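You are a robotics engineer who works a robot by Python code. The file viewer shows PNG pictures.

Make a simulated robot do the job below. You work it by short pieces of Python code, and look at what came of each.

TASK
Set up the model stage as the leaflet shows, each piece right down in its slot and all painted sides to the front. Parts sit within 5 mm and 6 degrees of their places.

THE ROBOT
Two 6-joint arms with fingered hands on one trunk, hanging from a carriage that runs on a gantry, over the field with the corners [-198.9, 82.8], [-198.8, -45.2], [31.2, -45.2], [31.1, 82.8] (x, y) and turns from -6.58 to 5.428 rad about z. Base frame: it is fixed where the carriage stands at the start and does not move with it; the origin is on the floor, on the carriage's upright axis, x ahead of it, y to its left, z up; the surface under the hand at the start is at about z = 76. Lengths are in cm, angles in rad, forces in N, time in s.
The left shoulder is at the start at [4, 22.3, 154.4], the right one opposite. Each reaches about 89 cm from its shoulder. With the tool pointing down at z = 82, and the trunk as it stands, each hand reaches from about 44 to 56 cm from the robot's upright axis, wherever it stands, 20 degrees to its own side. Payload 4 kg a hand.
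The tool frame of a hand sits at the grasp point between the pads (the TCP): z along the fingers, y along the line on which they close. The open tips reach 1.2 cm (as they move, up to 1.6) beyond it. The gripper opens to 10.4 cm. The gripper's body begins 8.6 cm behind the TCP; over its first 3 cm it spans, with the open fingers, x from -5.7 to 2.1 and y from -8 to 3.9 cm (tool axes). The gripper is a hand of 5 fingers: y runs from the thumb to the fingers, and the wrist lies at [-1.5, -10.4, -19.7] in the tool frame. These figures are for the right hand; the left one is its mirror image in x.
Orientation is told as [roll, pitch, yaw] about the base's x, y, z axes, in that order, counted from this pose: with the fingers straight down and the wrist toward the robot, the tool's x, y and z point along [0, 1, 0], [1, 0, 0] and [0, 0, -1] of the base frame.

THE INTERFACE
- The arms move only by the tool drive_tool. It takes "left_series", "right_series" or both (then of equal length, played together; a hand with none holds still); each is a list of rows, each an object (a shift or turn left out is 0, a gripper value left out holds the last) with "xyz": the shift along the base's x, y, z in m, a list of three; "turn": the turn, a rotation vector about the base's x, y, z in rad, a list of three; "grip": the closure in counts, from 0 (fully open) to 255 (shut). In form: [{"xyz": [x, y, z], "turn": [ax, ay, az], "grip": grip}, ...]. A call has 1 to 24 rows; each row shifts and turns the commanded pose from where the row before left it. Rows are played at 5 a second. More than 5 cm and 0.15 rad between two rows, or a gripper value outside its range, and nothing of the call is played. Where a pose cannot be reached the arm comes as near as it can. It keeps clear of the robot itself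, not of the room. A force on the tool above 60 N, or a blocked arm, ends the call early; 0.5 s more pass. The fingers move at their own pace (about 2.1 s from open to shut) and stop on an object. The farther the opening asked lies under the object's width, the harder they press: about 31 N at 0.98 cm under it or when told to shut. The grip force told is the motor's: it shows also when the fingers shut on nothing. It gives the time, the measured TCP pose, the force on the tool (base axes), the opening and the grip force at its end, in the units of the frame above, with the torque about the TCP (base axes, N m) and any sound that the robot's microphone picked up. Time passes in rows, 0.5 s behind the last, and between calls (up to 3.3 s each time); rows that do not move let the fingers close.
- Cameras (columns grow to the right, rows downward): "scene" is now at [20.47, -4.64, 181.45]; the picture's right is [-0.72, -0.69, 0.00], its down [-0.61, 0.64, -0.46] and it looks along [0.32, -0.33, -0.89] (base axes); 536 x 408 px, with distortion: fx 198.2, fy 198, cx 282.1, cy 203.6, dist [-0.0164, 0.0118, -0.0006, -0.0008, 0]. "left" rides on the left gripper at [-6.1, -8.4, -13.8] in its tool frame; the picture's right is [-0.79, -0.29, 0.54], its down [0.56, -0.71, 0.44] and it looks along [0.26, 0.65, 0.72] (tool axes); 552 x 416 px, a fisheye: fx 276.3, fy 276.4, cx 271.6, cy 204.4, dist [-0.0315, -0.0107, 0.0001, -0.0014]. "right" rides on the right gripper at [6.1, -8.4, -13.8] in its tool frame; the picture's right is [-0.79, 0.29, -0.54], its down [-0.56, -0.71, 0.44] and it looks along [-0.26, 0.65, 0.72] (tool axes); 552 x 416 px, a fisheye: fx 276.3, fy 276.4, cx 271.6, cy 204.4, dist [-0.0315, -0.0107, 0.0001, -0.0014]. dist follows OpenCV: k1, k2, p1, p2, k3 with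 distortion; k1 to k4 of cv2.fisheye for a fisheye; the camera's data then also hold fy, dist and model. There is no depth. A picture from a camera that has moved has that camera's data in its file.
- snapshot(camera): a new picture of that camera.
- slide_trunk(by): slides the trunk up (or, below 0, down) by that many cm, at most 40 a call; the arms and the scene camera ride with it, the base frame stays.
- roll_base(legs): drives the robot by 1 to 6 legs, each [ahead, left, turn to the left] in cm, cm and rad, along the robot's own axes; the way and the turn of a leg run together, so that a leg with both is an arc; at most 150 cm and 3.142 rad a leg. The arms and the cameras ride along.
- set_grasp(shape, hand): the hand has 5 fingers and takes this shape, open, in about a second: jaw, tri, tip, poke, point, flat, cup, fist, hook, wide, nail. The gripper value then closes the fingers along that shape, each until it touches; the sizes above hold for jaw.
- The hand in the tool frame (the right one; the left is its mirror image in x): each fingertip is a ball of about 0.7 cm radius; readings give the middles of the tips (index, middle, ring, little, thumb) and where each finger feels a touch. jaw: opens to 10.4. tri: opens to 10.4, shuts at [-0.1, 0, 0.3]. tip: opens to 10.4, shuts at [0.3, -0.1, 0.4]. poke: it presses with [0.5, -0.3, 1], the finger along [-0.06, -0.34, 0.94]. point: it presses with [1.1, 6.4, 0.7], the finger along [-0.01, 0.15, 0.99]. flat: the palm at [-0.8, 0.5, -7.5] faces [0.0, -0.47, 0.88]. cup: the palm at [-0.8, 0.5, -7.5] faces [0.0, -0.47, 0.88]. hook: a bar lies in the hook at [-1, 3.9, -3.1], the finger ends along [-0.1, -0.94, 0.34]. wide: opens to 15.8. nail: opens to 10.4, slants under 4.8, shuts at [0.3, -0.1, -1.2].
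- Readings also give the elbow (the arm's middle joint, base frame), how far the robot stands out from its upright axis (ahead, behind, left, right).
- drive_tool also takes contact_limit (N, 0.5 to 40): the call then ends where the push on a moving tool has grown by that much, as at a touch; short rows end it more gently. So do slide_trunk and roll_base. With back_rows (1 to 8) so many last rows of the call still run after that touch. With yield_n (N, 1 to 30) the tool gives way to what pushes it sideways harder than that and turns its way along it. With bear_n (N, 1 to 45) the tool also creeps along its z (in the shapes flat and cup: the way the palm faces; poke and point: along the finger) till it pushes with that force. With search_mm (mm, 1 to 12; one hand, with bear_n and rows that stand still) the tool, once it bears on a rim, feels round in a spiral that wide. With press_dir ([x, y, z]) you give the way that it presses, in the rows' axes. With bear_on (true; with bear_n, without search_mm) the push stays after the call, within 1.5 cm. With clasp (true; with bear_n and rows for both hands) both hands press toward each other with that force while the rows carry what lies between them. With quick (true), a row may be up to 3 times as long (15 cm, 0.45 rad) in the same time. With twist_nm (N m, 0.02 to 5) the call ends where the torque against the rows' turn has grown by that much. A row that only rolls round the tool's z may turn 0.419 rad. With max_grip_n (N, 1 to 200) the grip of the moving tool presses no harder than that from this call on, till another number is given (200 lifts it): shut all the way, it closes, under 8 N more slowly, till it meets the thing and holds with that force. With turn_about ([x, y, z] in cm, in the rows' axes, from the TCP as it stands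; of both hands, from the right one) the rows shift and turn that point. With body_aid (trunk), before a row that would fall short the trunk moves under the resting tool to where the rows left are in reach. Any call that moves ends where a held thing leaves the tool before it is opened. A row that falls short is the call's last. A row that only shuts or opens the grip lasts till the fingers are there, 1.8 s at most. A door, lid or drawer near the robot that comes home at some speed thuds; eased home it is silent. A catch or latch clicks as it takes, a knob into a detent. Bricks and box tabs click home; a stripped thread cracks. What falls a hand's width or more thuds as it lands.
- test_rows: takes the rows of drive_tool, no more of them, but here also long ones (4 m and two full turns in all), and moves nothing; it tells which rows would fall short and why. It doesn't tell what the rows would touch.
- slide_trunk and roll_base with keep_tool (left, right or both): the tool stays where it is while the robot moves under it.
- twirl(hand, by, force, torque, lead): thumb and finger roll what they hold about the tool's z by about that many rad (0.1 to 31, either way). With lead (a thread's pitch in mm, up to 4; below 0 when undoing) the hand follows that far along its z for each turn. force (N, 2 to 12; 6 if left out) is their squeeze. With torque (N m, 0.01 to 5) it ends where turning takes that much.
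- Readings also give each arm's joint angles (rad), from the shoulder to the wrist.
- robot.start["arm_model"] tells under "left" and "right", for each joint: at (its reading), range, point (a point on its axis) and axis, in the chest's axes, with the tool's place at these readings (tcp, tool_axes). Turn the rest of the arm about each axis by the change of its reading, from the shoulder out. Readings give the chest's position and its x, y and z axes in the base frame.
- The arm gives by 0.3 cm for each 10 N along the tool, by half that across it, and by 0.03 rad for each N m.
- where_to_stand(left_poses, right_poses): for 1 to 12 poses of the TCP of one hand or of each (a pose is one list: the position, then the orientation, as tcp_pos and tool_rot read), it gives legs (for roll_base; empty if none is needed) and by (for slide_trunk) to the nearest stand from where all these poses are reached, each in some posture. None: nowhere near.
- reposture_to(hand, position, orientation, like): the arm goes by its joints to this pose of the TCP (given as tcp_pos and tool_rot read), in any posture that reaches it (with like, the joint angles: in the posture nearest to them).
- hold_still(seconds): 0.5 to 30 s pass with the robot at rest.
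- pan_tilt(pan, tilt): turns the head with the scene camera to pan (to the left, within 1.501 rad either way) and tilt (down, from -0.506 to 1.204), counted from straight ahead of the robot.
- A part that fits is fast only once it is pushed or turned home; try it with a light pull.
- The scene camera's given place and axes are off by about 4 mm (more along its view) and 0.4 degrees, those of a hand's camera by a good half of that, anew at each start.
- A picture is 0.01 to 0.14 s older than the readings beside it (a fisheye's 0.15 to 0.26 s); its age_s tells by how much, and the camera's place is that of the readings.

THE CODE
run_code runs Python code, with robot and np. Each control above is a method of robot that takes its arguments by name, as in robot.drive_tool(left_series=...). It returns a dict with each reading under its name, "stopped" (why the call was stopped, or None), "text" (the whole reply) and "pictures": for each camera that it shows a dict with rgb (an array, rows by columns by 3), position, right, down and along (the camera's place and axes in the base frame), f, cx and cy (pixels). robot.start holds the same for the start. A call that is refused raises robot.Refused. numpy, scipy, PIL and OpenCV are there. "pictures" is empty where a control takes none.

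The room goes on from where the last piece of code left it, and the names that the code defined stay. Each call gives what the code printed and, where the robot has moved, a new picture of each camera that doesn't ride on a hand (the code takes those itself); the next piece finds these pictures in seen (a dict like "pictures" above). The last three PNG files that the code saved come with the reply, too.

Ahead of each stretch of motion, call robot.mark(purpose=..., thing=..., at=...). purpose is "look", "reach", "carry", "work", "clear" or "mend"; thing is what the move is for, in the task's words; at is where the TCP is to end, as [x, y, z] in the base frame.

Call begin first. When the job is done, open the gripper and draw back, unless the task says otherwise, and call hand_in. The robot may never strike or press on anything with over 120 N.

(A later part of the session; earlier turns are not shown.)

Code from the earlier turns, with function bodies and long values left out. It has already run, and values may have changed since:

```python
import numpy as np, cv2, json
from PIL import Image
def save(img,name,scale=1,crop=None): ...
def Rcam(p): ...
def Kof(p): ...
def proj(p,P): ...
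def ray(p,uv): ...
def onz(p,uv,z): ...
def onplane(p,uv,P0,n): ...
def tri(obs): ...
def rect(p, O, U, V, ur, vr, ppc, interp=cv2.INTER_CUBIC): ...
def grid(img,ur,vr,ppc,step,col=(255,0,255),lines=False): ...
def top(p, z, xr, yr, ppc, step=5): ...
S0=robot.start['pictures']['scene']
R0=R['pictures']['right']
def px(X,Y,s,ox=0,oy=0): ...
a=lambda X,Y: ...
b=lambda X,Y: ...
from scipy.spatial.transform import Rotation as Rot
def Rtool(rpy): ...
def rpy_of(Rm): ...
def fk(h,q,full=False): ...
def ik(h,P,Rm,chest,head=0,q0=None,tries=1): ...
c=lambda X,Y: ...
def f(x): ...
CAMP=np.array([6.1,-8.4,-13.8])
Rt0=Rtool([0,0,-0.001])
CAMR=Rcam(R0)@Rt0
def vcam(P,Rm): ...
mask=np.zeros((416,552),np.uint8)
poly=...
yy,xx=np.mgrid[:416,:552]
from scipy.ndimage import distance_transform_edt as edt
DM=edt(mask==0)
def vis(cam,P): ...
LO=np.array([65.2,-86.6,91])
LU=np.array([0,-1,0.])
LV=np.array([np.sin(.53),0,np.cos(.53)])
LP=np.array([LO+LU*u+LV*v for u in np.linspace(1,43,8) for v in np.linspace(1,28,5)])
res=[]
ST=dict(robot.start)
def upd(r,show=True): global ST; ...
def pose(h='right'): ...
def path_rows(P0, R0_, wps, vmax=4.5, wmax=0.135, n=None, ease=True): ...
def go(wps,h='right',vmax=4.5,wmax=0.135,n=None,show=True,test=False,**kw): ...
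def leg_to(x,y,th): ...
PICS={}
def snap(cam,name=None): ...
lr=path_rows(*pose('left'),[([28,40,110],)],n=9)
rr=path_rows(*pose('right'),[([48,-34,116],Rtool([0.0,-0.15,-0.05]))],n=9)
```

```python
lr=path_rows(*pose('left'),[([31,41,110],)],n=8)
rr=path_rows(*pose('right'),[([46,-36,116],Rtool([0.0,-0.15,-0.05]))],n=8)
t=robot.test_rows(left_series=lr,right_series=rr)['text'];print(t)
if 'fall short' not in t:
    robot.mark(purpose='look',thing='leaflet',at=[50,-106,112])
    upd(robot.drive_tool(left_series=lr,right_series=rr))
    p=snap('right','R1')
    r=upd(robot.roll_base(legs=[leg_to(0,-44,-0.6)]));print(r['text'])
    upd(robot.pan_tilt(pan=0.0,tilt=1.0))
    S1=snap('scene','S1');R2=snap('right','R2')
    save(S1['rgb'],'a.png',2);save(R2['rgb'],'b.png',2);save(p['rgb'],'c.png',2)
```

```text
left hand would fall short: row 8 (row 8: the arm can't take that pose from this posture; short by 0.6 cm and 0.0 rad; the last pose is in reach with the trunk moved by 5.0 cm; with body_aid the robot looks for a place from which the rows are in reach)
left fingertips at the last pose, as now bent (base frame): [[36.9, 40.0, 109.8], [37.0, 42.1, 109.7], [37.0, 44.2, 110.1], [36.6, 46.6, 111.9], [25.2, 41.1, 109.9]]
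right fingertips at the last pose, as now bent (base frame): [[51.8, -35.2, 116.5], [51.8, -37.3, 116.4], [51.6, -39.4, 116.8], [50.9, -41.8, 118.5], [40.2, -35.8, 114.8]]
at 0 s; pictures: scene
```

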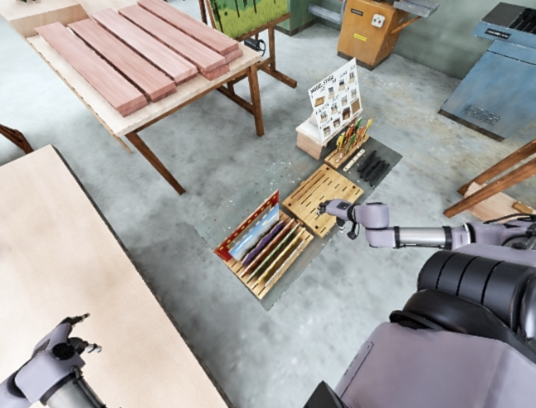

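```python
for P in ([31,41,110],[30,41,107],[32,36,108],[34,38,108],[36,38,110],[28,40,107]):
    print(P,ik('left',P,Rtool([0,0,0]),[0,0,154.4]))
    print(robot.test_rows(left_series=path_rows(*pose('left'),[(P,)],n=9))['text'][:120])
```

```text
[31, 41, 110] (array([-0.99,  1.27,  0.  ,  2.16, -0.12, -0.58,  1.37]), np.float64(0.25103517344091775), np.float64(0.15893809286865768))
left hand would fall short: row 9 (row 9: the arm can't take that pose from this posture; short by 0.5 cm and 0.0 rad; t
[30, 41, 107] (array([-0.83,  0.93,  0.  ,  2.16,  0.13, -0.65,  0.83]), np.float64(2.8213699361194566e-12), np.float64(0.3245245761841591))
every row is in reach
left fingertips at the last pose, as now bent (base frame): [[35.9, 40.0, 106.8], [36.0, 42.1, 106
[32, 36, 108] (array([-0.61,  0.59,  0.  ,  2.26,  0.21, -0.96,  0.44]), np.float64(4.862928221770766e-14), np.float64(0.2573586916468451))
every row is in reach
left fingertips at the last pose, as now bent (base frame): [[37.9, 35.0, 107.8], [38.0, 37.1, 107
[34, 38, 108] (array([-0.57,  0.67,  0.  ,  2.2 ,  0.28, -0.93,  0.47]), np.float64(2.7322126916883904e-14), np.float64(0.31524511128181887))
every row is in reach
left fingertips at the last pose, as now bent (base frame): [[39.9, 37.0, 107.8], [40.0, 39.1, 107
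[36, 38, 110] (array([-0.5 ,  0.69,  0.  ,  2.22,  0.32, -1.01,  0.47]), np.float64(2.2685086707369864e-14), np.float64(0.2963654396698119))
every row is in reach
left fingertips at the last pose, as now bent (base frame): [[41.9, 37.0, 109.8], [42.0, 39.1, 109
[28, 40, 107] (array([-0.9 ,  0.93,  0.  ,  2.18,  0.03, -0.63,  0.91]), np.float64(2.4352336705866516e-14), np.float64(0.24706393506365498))
every row is in reach
left fingertips at the last pose, as now bent (base frame): [[33.9, 39.0, 106.8], [34.0, 41.1, 106
at 0 s; pictures: scene
```

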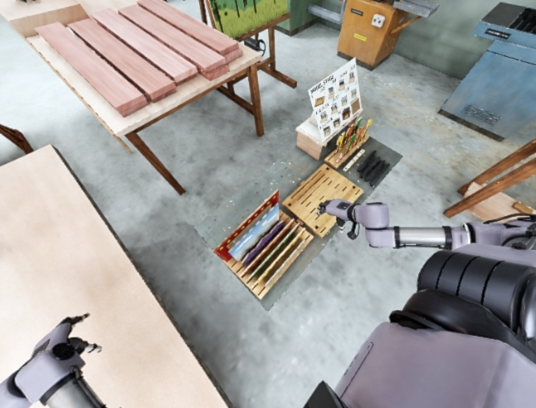

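```python
for q in ([-0.8,0.35,0,2.3,0.2,-0.5,0],[-0.9,0.4,0,2.3,0.2,-0.4,0],[-0.7,0.4,0,2.3,0.3,-0.5,0]):
    T,A,pts=fk('left',q,True);print(T+[0,0,154.4],rpy_of(A),pts[3]+[0,0,154.4])
T,A=fk('left',[-0.8,0.35,0,2.3,0.2,-0.5,0]);LPARK=(T+[0,0,154.4],A)
lr=path_rows(*pose('left'),[LPARK],n=10)
rr=path_rows(*pose('right'),[([46,-36,116],Rtool([0.0,-0.15,-0.05]))],n=10)
t=robot.test_rows(left_series=lr,right_series=rr)['text'];print(t)
```

```text
[ 29.75  29.27 108.61] [ 0.04 -0.33 -0.25] [-17.07  34.1  129.71]
[ 26.87  29.42 108.02] [ 0.05 -0.32 -0.29] [-18.94  35.7  132.33]
[ 34.07  28.65 111.14] [ 0.   -0.41 -0.26] [-14.1   35.7  128.21]
every row is in reach
left fingertips at the last pose, as now bent (base frame): [[35.0, 27.0, 110.3], [35.6, 29.0, 110.3], [36.0, 31.0, 110.8], [35.6, 33.5, 112.4], [24.5, 30.8, 106.7]]
right fingertips at the last pose, as now bent (base frame): [[51.8, -35.2, 116.5], [51.8, -37.3, 116.4], [51.6, -39.4, 116.8], [50.9, -41.8, 118.5], [40.2, -35.8, 114.9]]
at 0 s; pictures: scene
```

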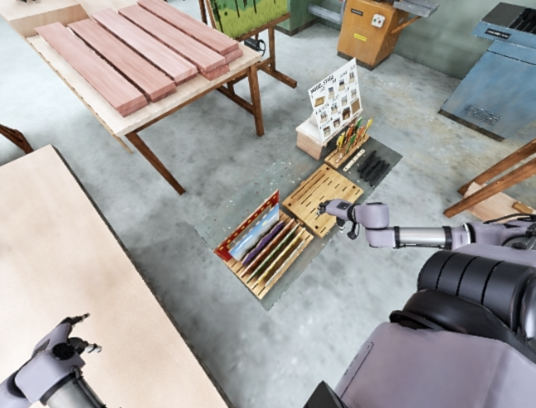

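```python
for q in ([-0.65,0.4,0,2.42,0.2,-0.25,0],[-0.65,0.4,0,2.42,0.2,-0.25,-0.5],[-0.65,0.4,0,2.42,0.2,-0.25,0.5]):
    T,A,pts=fk('left',q,True);print(T+[0,0,154.4],rpy_of(A),pts[3]+[0,0,154.4])
T,A=fk('left',[-0.65,0.4,0,2.42,0.2,-0.25,0]);LPARK=(T+[0,0,154.4],A)
lr=path_rows(*pose('left'),[LPARK],n=10)
rr=path_rows(*pose('right'),[([46,-36,116],Rtool([0.0,-0.15,-0.05]))],n=10)
t=robot.test_rows(left_series=lr,right_series=rr)['text'];print(t)
if 'fall short' not in t:
    robot.mark(purpose='look',thing='leaflet',at=[50,-106,112])
    upd(robot.drive_tool(left_series=lr,right_series=rr))
    p=snap('right','R1')
    r=upd(robot.roll_base(legs=[leg_to(0,-44,-0.6)]));print(r['text'])
    upd(robot.pan_tilt(pan=0.0,tilt=1.0))
    S1=snap('scene','S1');R2=snap('right','R2')
    save(S1['rgb'],'a.png',2);save(R2['rgb'],'b.png',2);save(p['rgb'],'c.png',2)
```

```text
[ 39.33  26.61 124.09] [ 0.17 -0.82 -0.41] [-12.77  35.7  127.34]
[ 39.83  28.44 124.03] [ 0.8  -0.63 -0.88] [-12.77  35.7  127.34]
[ 38.98  25.01 125.05] [-0.53 -0.75  0.15] [-12.77  35.7  127.34]
every row is in reach
left fingertips at the last pose, as now bent (base frame): [[43.0, 24.1, 128.1], [43.7, 26.0, 128.4], [44.0, 28.1, 128.9], [43.1, 30.7, 130.1], [35.9, 28.3, 119.8]]
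right fingertips at the last pose, as now bent (base frame): [[51.8, -35.2, 116.5], [51.8, -37.3, 116.4], [51.6, -39.4, 116.8], [50.9, -41.8, 118.5], [40.2, -35.8, 114.9]]
t 2.8 stopped None | R [45.97, -35.98, 115.96] [0.003, -0.148, -0.049] F [-1.0, 1.3, -0.2] T [0.0, 0.04, 0.03] w 10.4 gf 0.0 | base [-0.05, -0.22, -0.007]
   extra {"left joints allow a turn about the tool's z of": [1.047, -0.698], "right joints allow a turn about the tool's z of": [1.92, -1.92]}
t 5.7 stopped None | R [18.8, -99.48, 115.83] [0.003, -0.148, -0.634] F [0.2, 0.1, -0.3] T [-0.02, -0.01, 0.02] w 10.4 gf 0.1 | base [0.28, -43.99, -0.584]
t: 5.7
left_tcp_pos: [48.15, -43.61, 124.16]
left_tool_rot: [0.171, -0.821, -0.989]
left_ft_force: [0.5, 1.0, -0.7]
left_wrist_torque: [0.0, 0.01, 0.0]
left_gripper_width: 10.36
left_gripper_force: 0.1
left_shape: jaw
left_fingertips: [[-1.14, 5.82, 0.29], [1.01, 5.9, 0.4], [3.09, 5.96, -0.06], [5.42, 5.52, -1.79], [-0.01, -5.92, 0.23]]
left_joint angles: [-0.646, 0.405, 0.0, 2.417, 0.183, -0.25, 0.021]
left_elbow: [9.73, -7.18, 127.14]
right_tcp_pos: [18.8, -99.48, 115.83]
right_tool_rot: [0.003, -0.148, -0.634]
right_ft_force: [0.2, 0.1, -0.3]
right_wrist_torque: [-0.02, -0.01, 0.02]
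right_gripper_width: 10.4
right_gripper_force: 0.1
right_shape: jaw
right_fingertips: [[1.14, 5.84, 0.24], [-1.06, 5.87, 0.44], [-3.07, 5.93, 0.02], [-5.52, 5.55, -1.84], [0.05, -5.93, 0.19]]
right_joint angles: [-0.138, 0.449, 0.0, 2.161, 0.248, -1.203, 0.309]
right_elbow: [-17.83, -76.67, 123.27]
trunk travel left (down, up): [-71.7, 8.3]
robot x, y, heading: [0.28, -43.99, -0.584]
stands out: [53.2, 19.7, 42.7, 44.2]
chest position: [0.48, -44.09, 154.26]
chest axes: [[0.8337, -0.5522, 0.0001], [0.5522, 0.8337, -0.0001], [0.0, 0.0001, 1.0]]
head pan, tilt: [-0.805, 1.089]
t 7.2 stopped None | R [18.78, -99.52, 115.83] [0.003, -0.146, -0.634] F [-0.7, 0.0, 0.0] T [0.0, -0.01, -0.01] w 10.4 gf 0.0 | base [0.27, -44.03, -0.584]
at 7 s; pictures: scene, a.png, b.png, c.png
```

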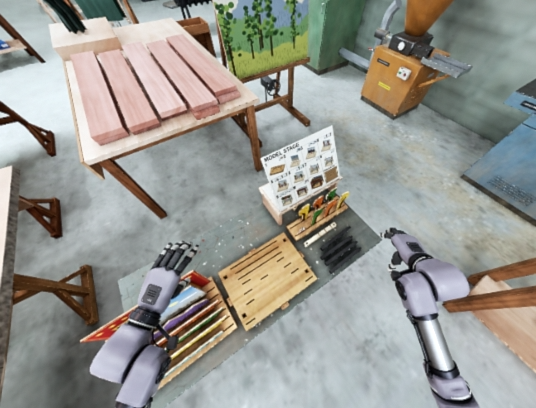

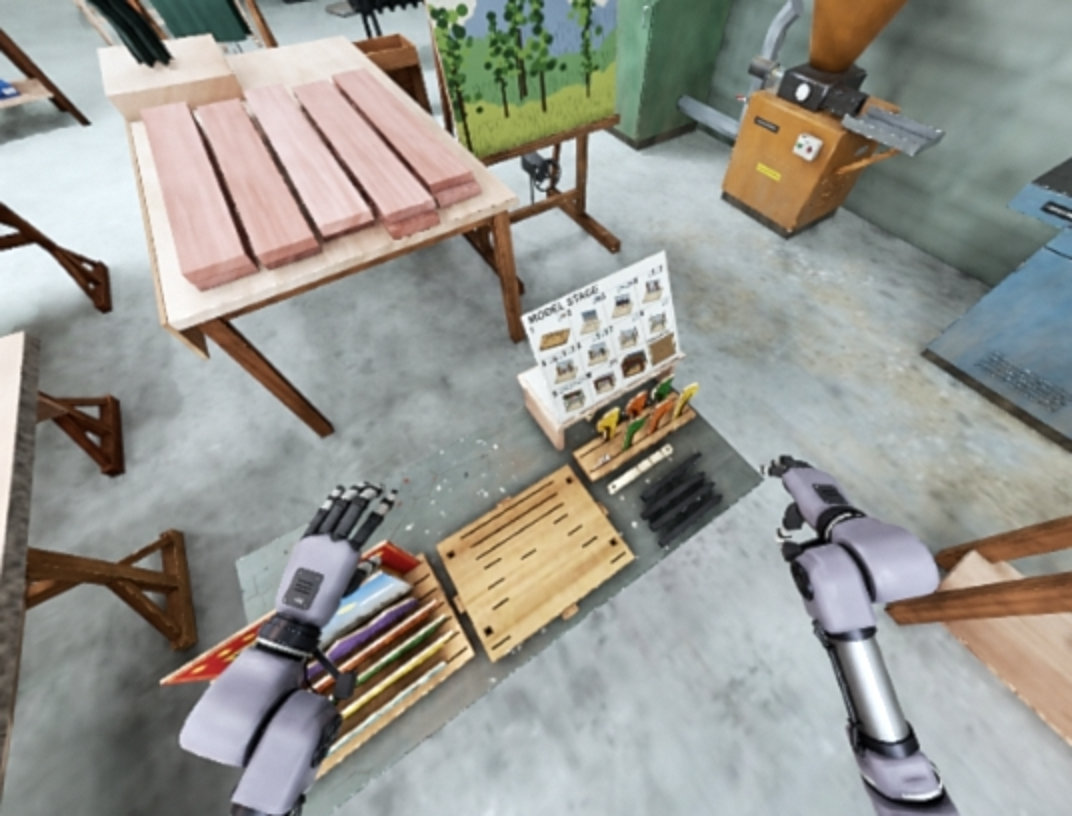

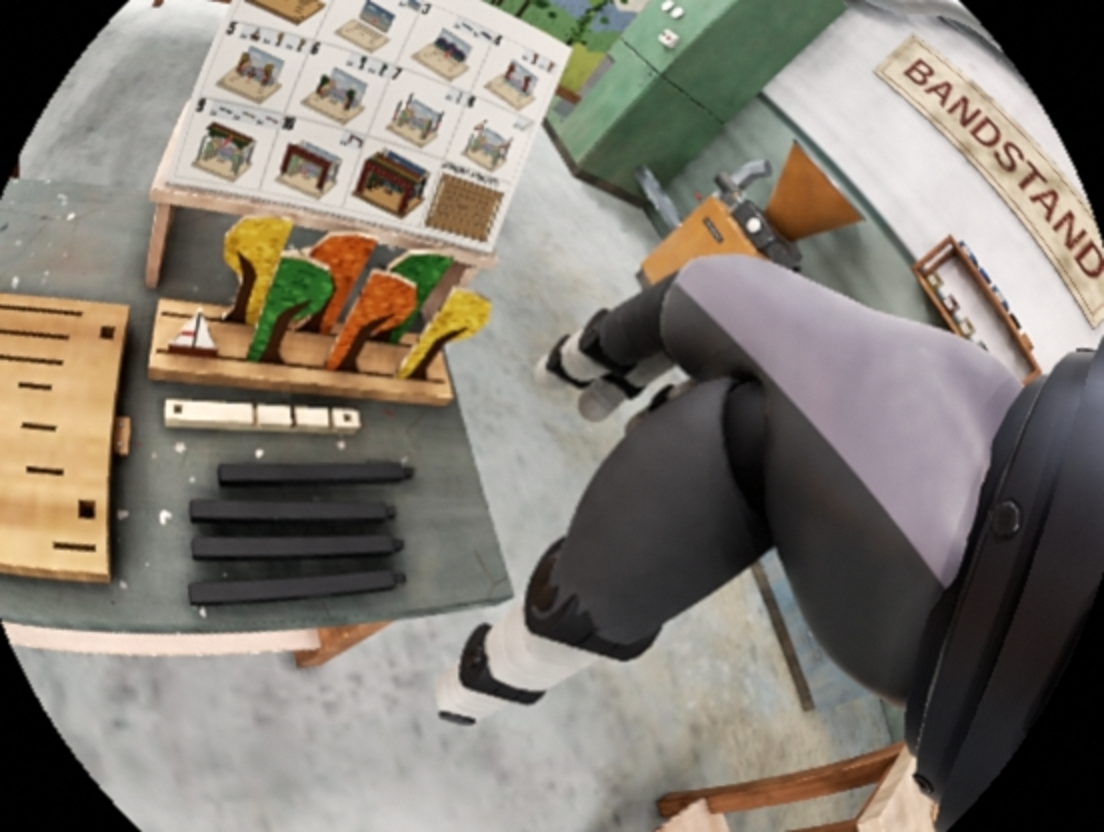

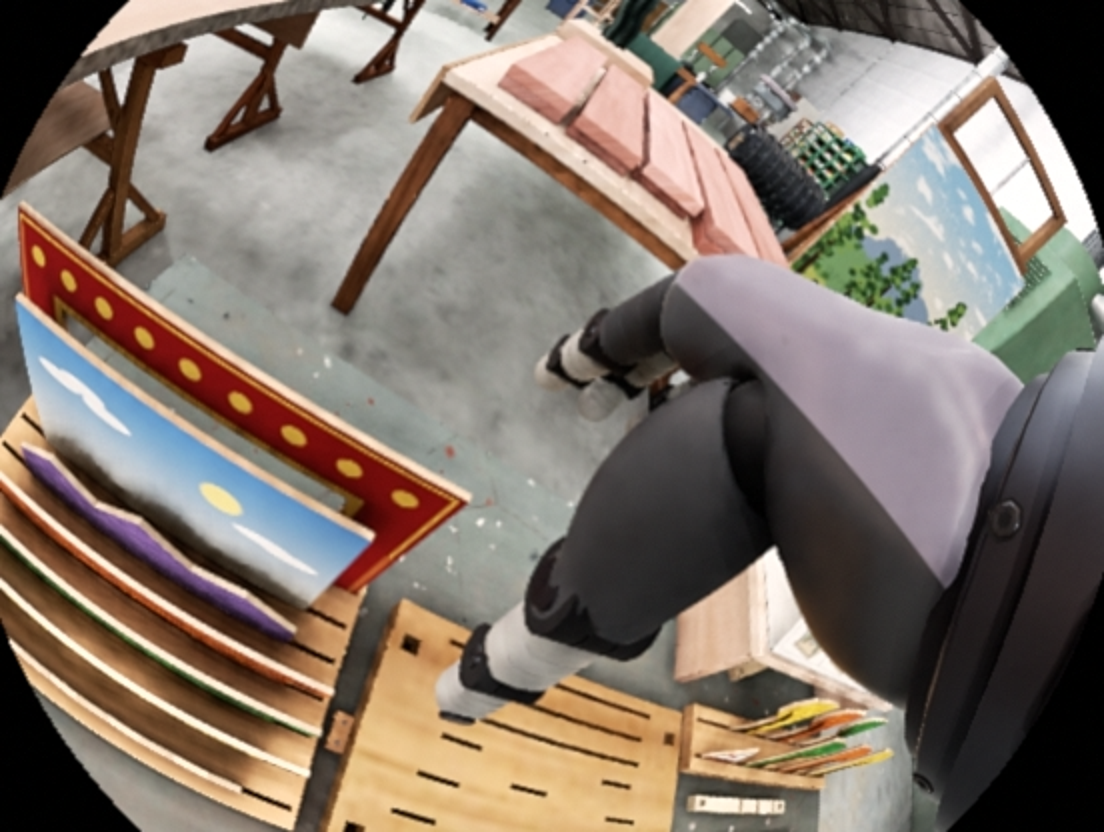

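```python
L1=snap('left','L1')
wp=[([49,-106,112],Rtool([0.1,-0.4,-0.75]))]
print(vis(vcam(*wp[0]),LP).min())
go(wp,test=True)
robot.mark(purpose='look',thing='leaflet',at=[49,-106,112])
r=go(wp)
R3=snap('right','R3')
save(R3['rgb'],'a.png',2)
Image.fromarray(rect(R3,LO,LU,LV,(-2,47),(-2,33),30)).save('b.png')
save(L1['rgb'],'c.png',2)
```

```text
0.0
8 every row is in reach
right fingertips at the last pose, as now bent (base frame): [[53.8, -108.8, 114.2], [52.6, -110.5, 113.9], [51.1, -112.0, 114.1], [48.6, -113.2, 115.4], [45.2, -102.3, 109.6]]
t 9.3 stopped None | R [49.22, -106.09, 112.15] [0.099, -0.401, -0.747] F [-0.3, 0.7, 1.2] T [0.01, -0.01, -0.01] w 10.4 gf 0.0 | base [0.27, -44.03, -0.584]
   extra {"right joints allow a turn about the tool's z of": [1.222, -1.222]}
at 9 s; pictures: scene, a.png, b.png, c.png
```

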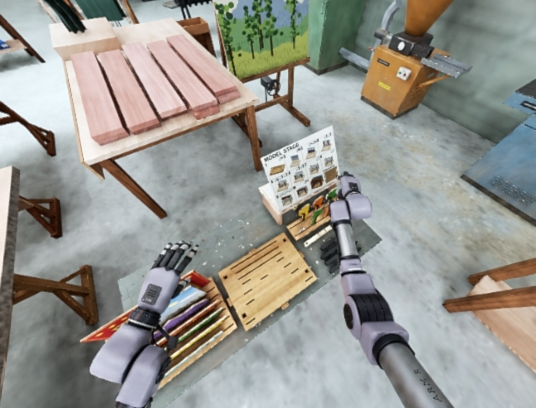

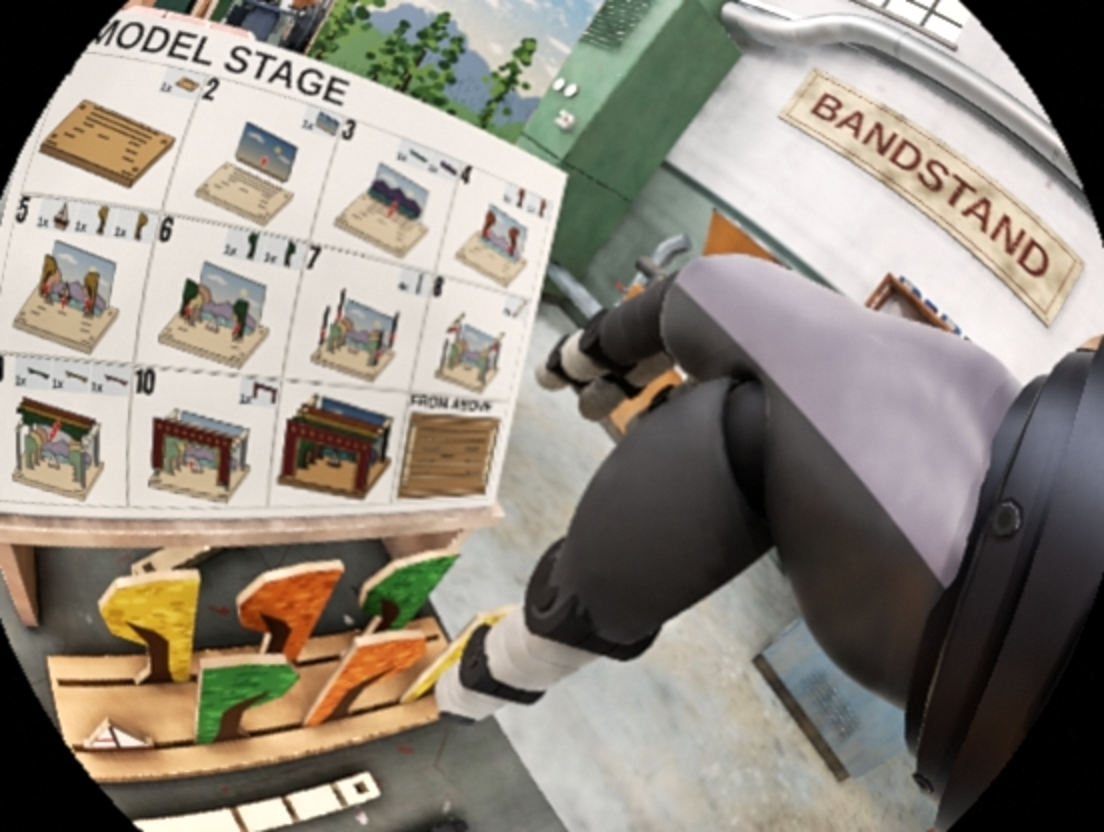

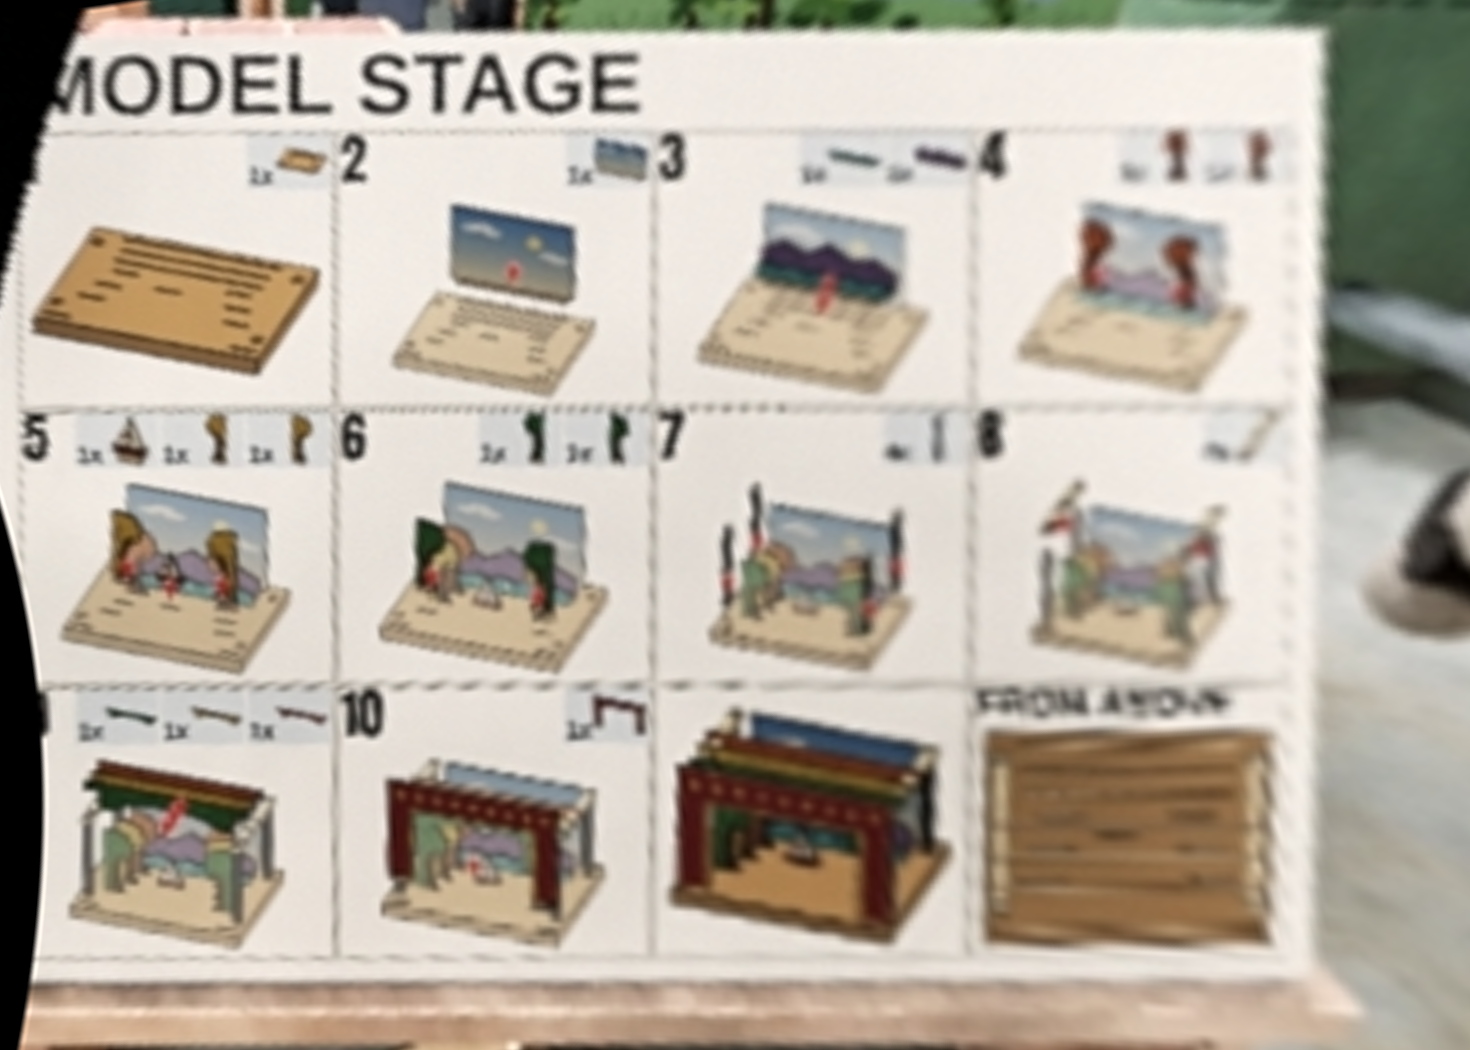

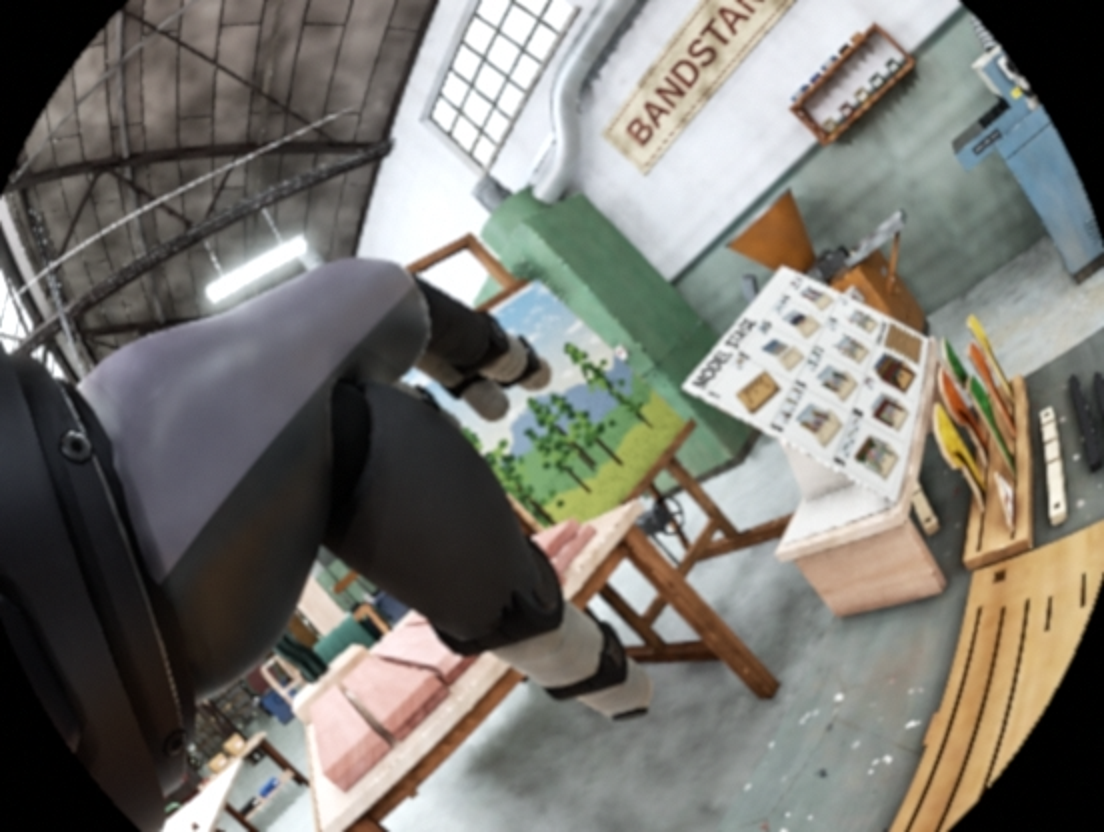

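```python
def snapavg(cam,name=None,n=4):
    ps=[snap(cam) for _ in range(n)];p=ps[0]
    p['rgb']=np.mean([q['rgb'].astype(float) for q in ps],0).round().astype(np.uint8)
    if name: PICS[name]=p
    return p
R3=snapavg('right','R3',6)
Image.fromarray(rect(R3,LO,LU,LV,(19,42),(0,20),55,cv2.INTER_LANCZOS4)).save('a.png')
Image.fromarray(rect(R3,LO,LU,LV,(-1.5,20),(0,20),55,cv2.INTER_LANCZOS4)).save('b.png')
Image.fromarray(rect(R3,LO,LU,LV,(9,42),(19,29),40,cv2.INTER_LANCZOS4)).save('c.png')
```

```text
at 9 s; pictures: a.png, b.png, c.png
```

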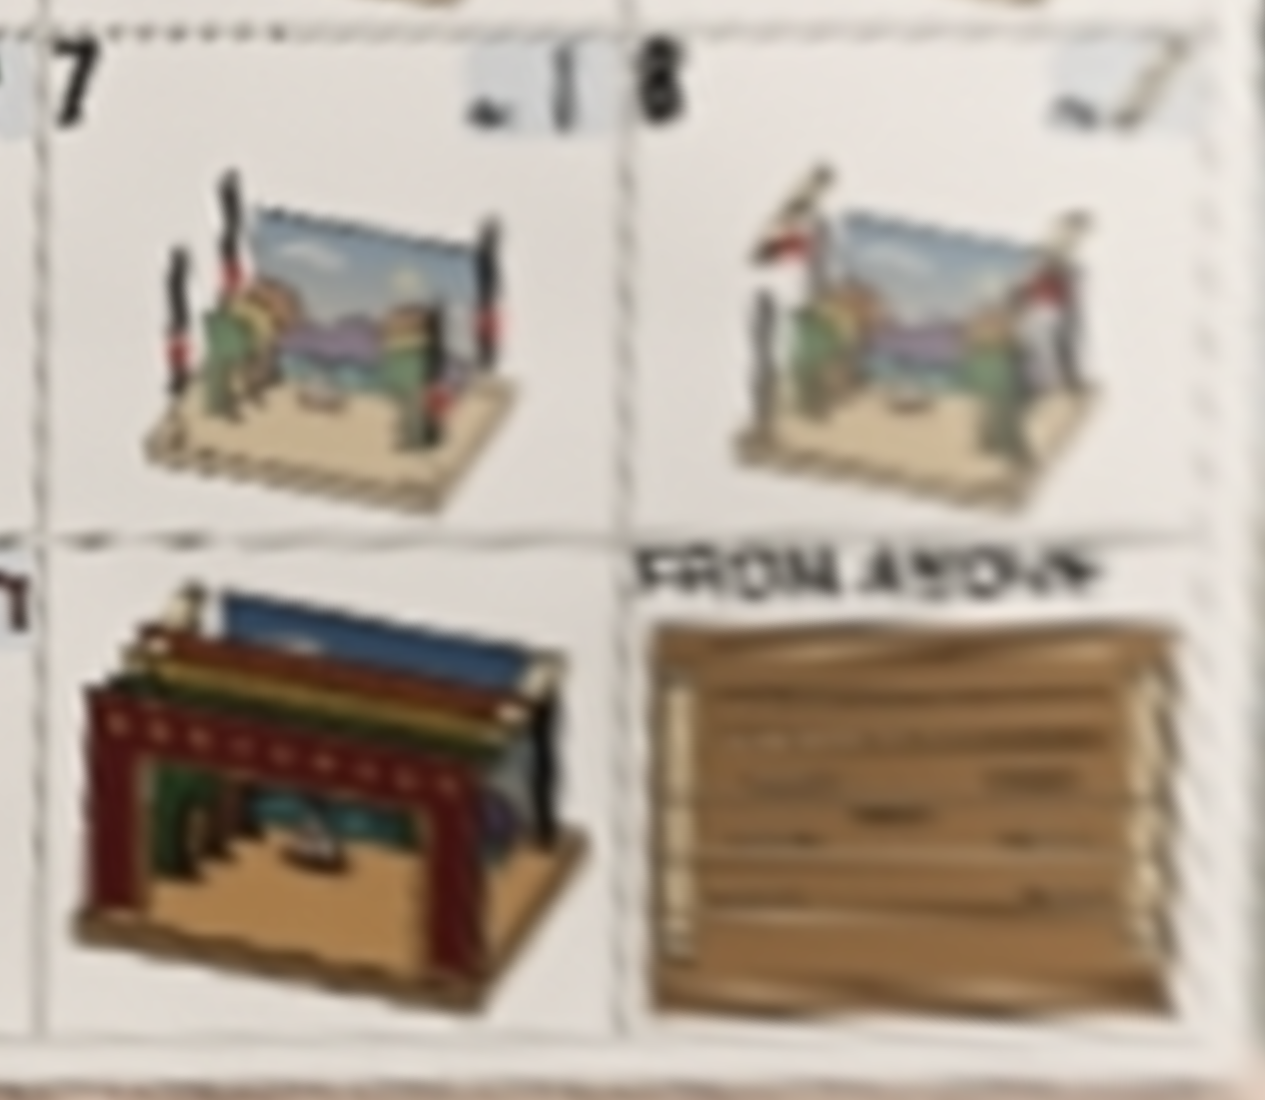

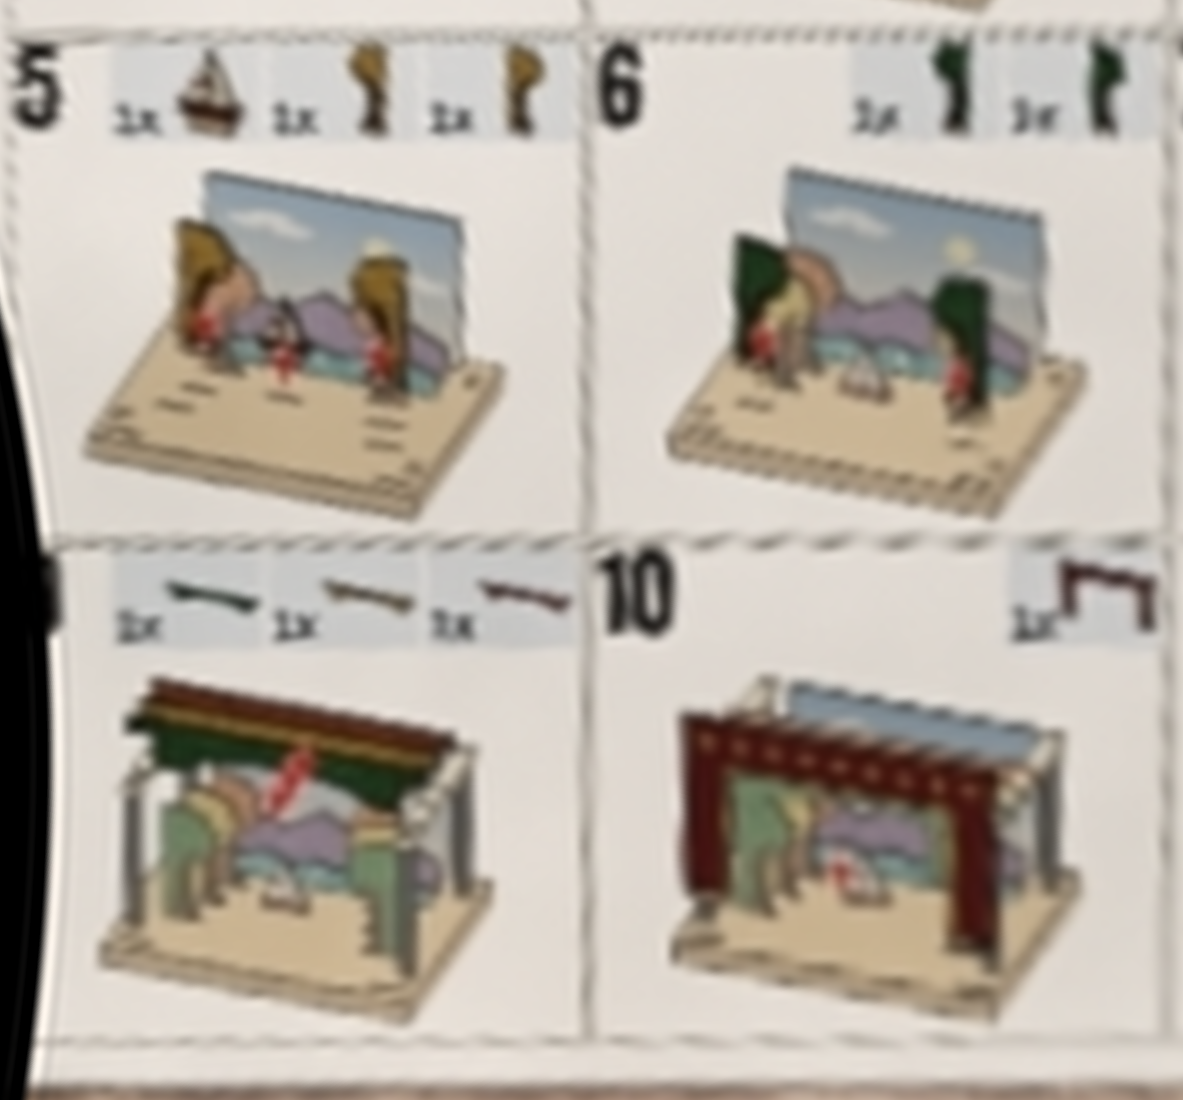

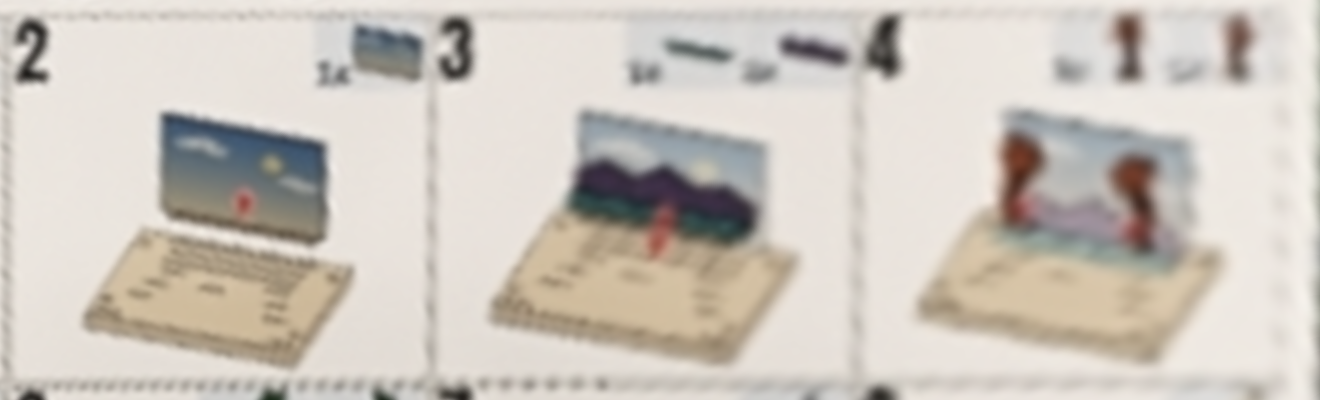

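```python
HC=vcam([0,0,0],np.eye(3));HC['rgb']=R3['rgb']
tips=np.array(ST['right_fingertips']);print(tips,proj(HC,tips)*2+0.5)
im=rect(HC,[1.1,0,0],[0,1,0],[0,0,-1],(-9,10),(-3,12),45);Image.fromarray(grid(im,(-9,10),(-3,12),45,1)).save('a.png')
S1=snapavg('scene','S1b')
Image.fromarray(top(PICS['S1'],78.5,(22,66),(-90,-40),24,5)).save('b.png')
Image.fromarray(top(R2,78.5,(22,70),(-132,-68),20,5)).save('c.png')
```

```text
[[ 1.14  5.84  0.24]
 [-1.06  5.87  0.44]
 [-3.07  5.93  0.02]
 [-5.52  5.55 -1.84]
 [ 0.05 -5.93  0.19]] [[555.53 378.28]
 [597.38 412.95]
 [642.62 435.65]
 [717.37 457.49]
 [465.72 697.4 ]]
at 9 s; pictures: a.png, b.png, c.png
```

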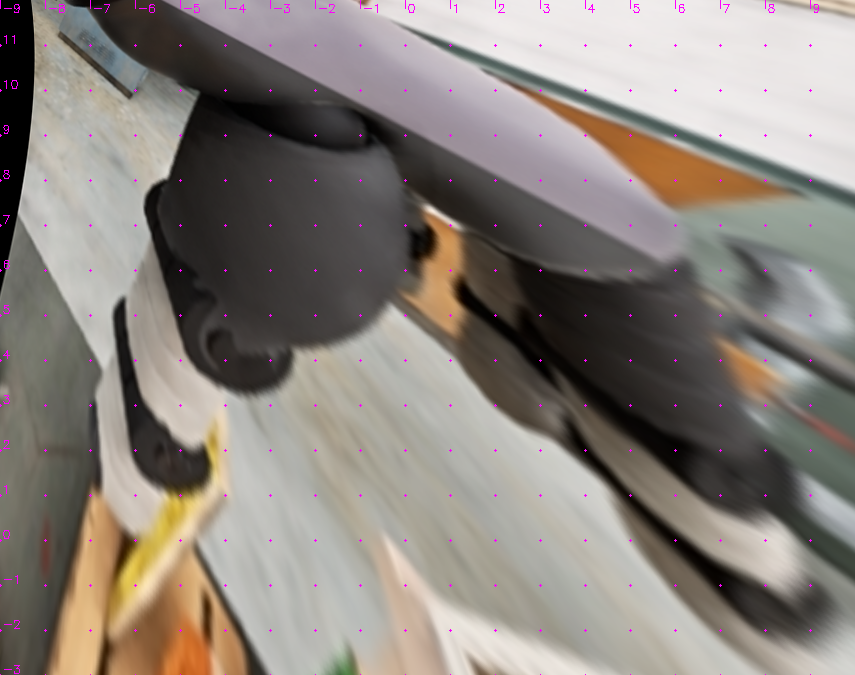

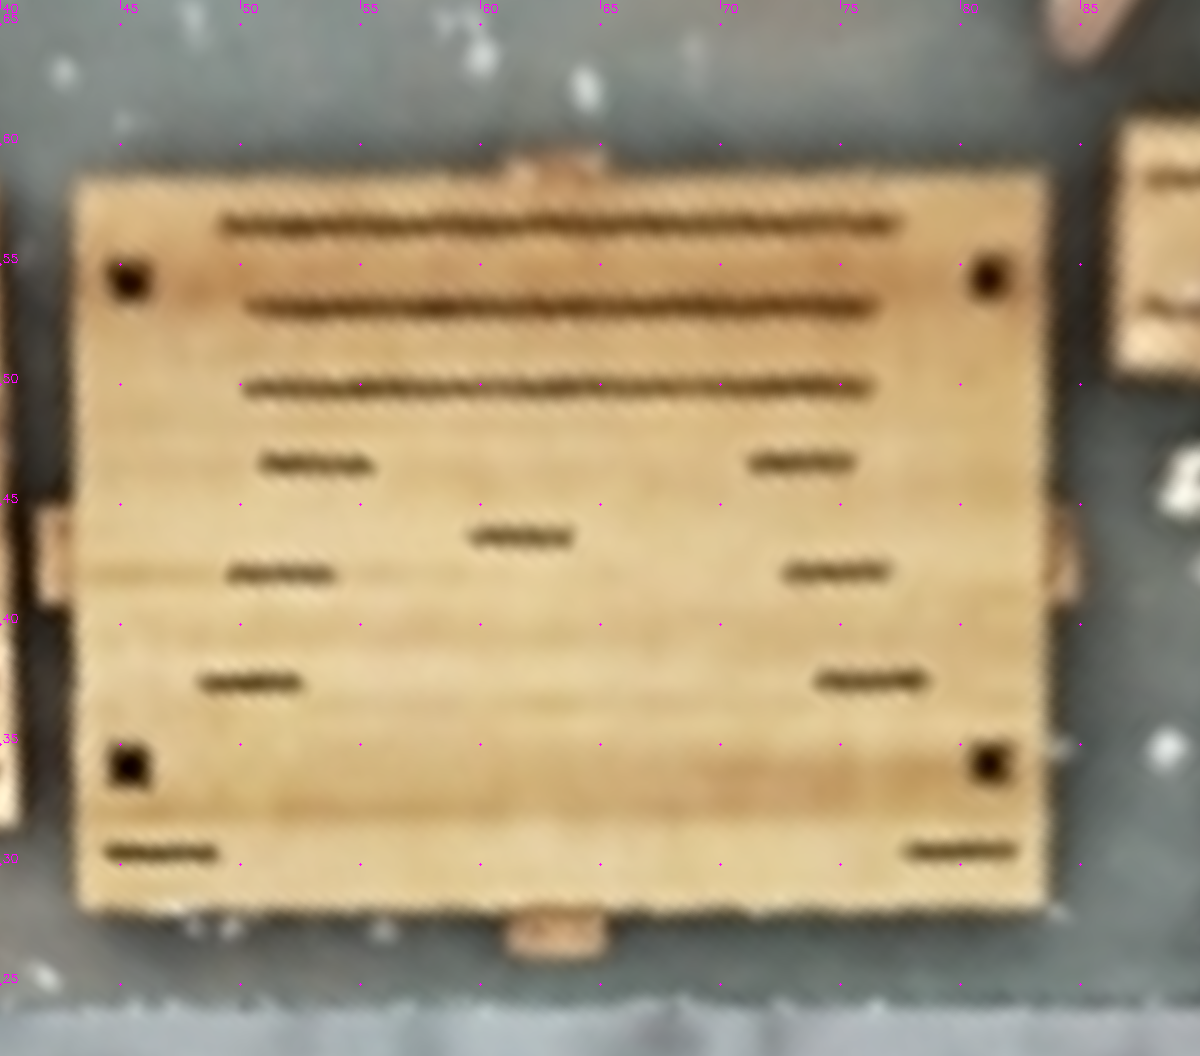

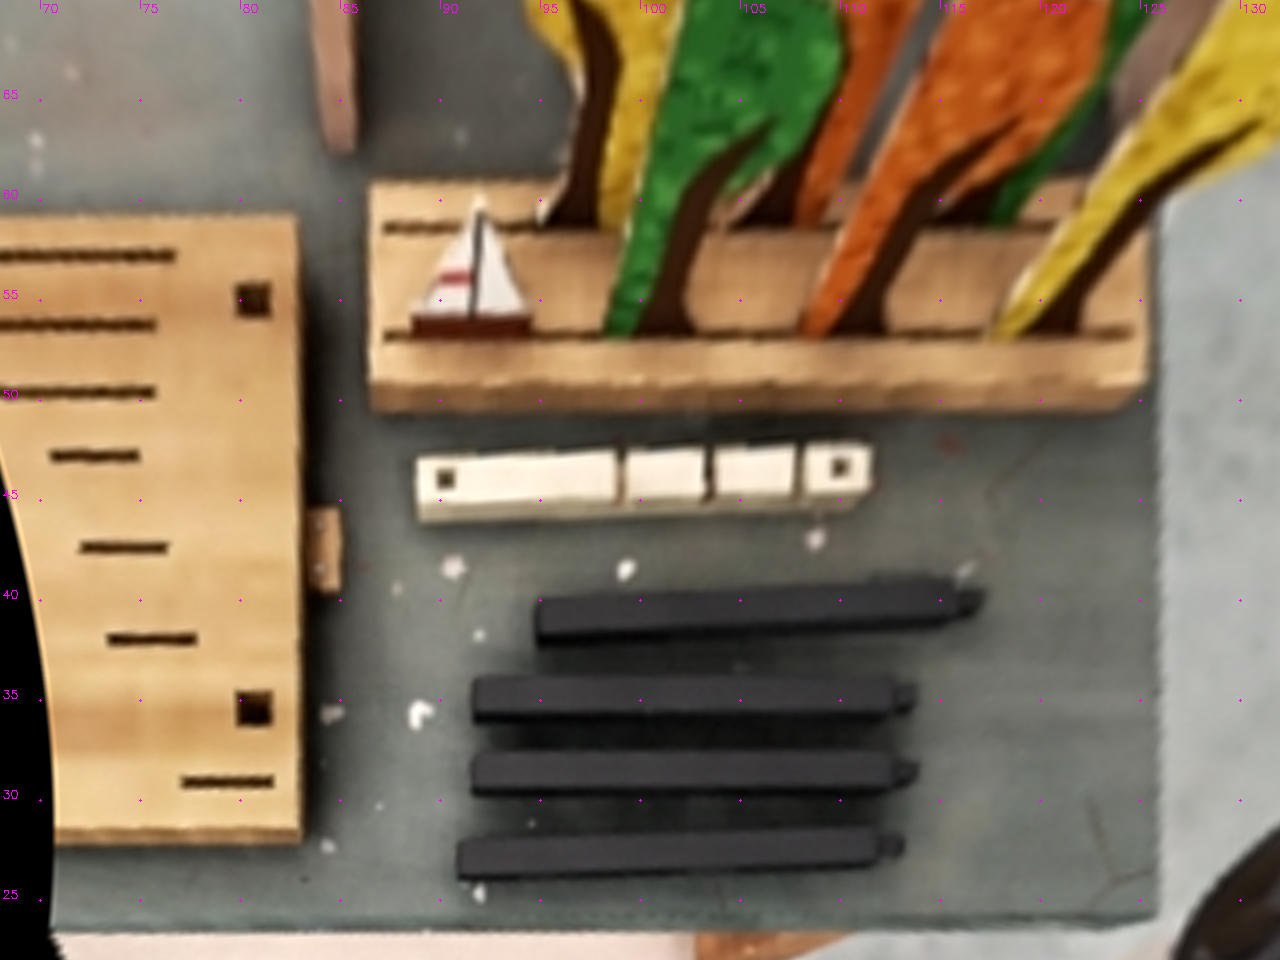

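```python
from scipy import ndimage as ndi
FEAT={'hBL':(54.3,-45.4,1.7,1.7),'hBR':(54.4,-81.1,1.7,1.7),'hFL':(34.1,-45.4,1.7,1.7),'hFR':(34.2,-81.2,1.7,1.7),
'oL':(46.6,-53.2,.5,4.6),'oR':(46.7,-73.4,.5,4.6),'yL':(42.1,-51.7,.5,4.6),'yR':(42.2,-74.9,.5,4.6),'gL':(37.5,-50.4,.5,4.6),'gR':(37.6,-76.3,.5,4.6),
'boat':(43.6,-61.7,.5,4.3),'pL':(30.5,-46.7,.5,4.7),'pR':(30.5,-80.0,.5,4.7)}
def blob(p,x,y,z,sx,sy,mx=1.5,my=1.8,ppc=16):
    ur=(-y-sy/2-my,-y+sy/2+my);vr=(x-sx/2-mx,x+sx/2+mx)
    im=rect(p,[0,0,z],[0,-1,0],[1,0,0],ur,vr,ppc).astype(float)[...,0]
    bg=np.percentile(im,65);d=bg-im
    if bg<90 or d.max()<40: return None
    lab,n=ndi.label(d>0.4*d.max())
    best=None
    for i in range(1,n+1):
        m=lab==i
        if m[0].any() or m[-1].any() or m[:,0].any() or m[:,-1].any(): continue
        ys,xs=np.nonzero(m);L=(xs.max()-xs.min()+1)/ppc
        if abs(L-sy)>0.9: continue
        m2=ndi.binary_dilation(m,iterations=3);w=np.clip(d,0,None)*m2
        if sx>1: w=np.clip(d/(0.5*d.max()),0,1)*m2
        cy_,cx_=ndi.center_of_mass(w)
        P=np.array([vr[1]-cy_/ppc,-(ur[0]+cx_/ppc),z]);best=(P,L)
    return best
OBS=[]
def detect(name,z=78.4,keys=None,verbose=True,cam=None):
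    p=cam or PICS[name];out=[]
    for k,(x,y,sx,sy) in FEAT.items():
        if keys and k not in keys: continue
        uv=proj(p,[[x,y+sy/2,z],[x,y-sy/2,z]]);h,w=p['rgb'].shape[:2]
        if (uv<3).any() or (uv[:,0]>w-4).any() or (uv[:,1]>h-4).any(): continue
        b_=blob(p,x,y,z,sx,sy)
        if b_ is None: continue
        OBS.append((name,k,proj(p,b_[0])[0]));out.append(f'{k}({b_[0][0]:.2f},{b_[0][1]:.2f},L{b_[1]:.1f})')
    if verbose: print(name,' '.join(out))
for n in ('S0','S1','R0','R1','R2','L1'): detect(n)
```

```text
S0 hBL(54.53,-46.07,L1.9) hBR(54.70,-82.33,L2.2) hFL(34.16,-46.08,L1.8) hFR(34.29,-82.36,L2.1) oL(46.88,-53.86,L4.5) oR(46.93,-74.54,L4.5) yL(42.32,-52.52,L4.3) yR(42.32,-75.75,L4.5) gR(37.83,-77.24,L4.5) pL(30.59,-47.22,L4.6) pR(30.70,-80.96,L5.1)
S1 hBL(54.34,-45.36,L1.9) hBR(54.46,-81.29,L1.8) hFL(34.08,-45.37,L1.7) hFR(34.18,-81.28,L1.8) oL(46.68,-53.09,L4.8) oR(46.75,-73.37,L4.4) yL(42.10,-51.66,L4.6) yR(42.18,-74.84,L4.4) gL(37.55,-50.45,L4.2) gR(37.65,-76.38,L4.7) boat(43.67,-61.74,L4.2) pL(30.47,-46.64,L4.7) pR(30.56,-80.03,L4.5)
R0 hBL(54.97,-45.21,L1.9) hFL(34.43,-45.22,L1.8) hFR(34.44,-81.62,L1.8) oL(47.19,-53.27,L4.4) yL(42.56,-51.78,L4.4) yR(42.58,-75.16,L4.4) gL(37.94,-50.33,L4.4) gR(37.96,-76.71,L4.4) pL(30.77,-46.57,L4.8) pR(30.78,-80.38,L4.8)
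R1 hBL(54.51,-45.45,L1.9) hBR(54.33,-81.85,L2.1) oL(46.71,-53.35,L4.6) oR(46.62,-73.73,L4.5) yL(42.10,-51.92,L4.5) yR(42.00,-75.14,L4.3) gL(37.52,-50.52,L4.4) boat(43.60,-62.06,L4.5)
R2 hBR(55.06,-80.64,L1.8) hFR(34.59,-80.68,L1.9) oR(47.28,-72.69,L4.6) yR(42.68,-74.13,L4.5) gR(38.08,-75.55,L4.5) pR(30.94,-79.36,L4.6)
L1 hBR(54.64,-82.57,L1.9) oR(46.81,-74.42,L4.6) yR(42.18,-75.74,L4.1)
at 9 s; pictures: none, as the robot has not moved
```

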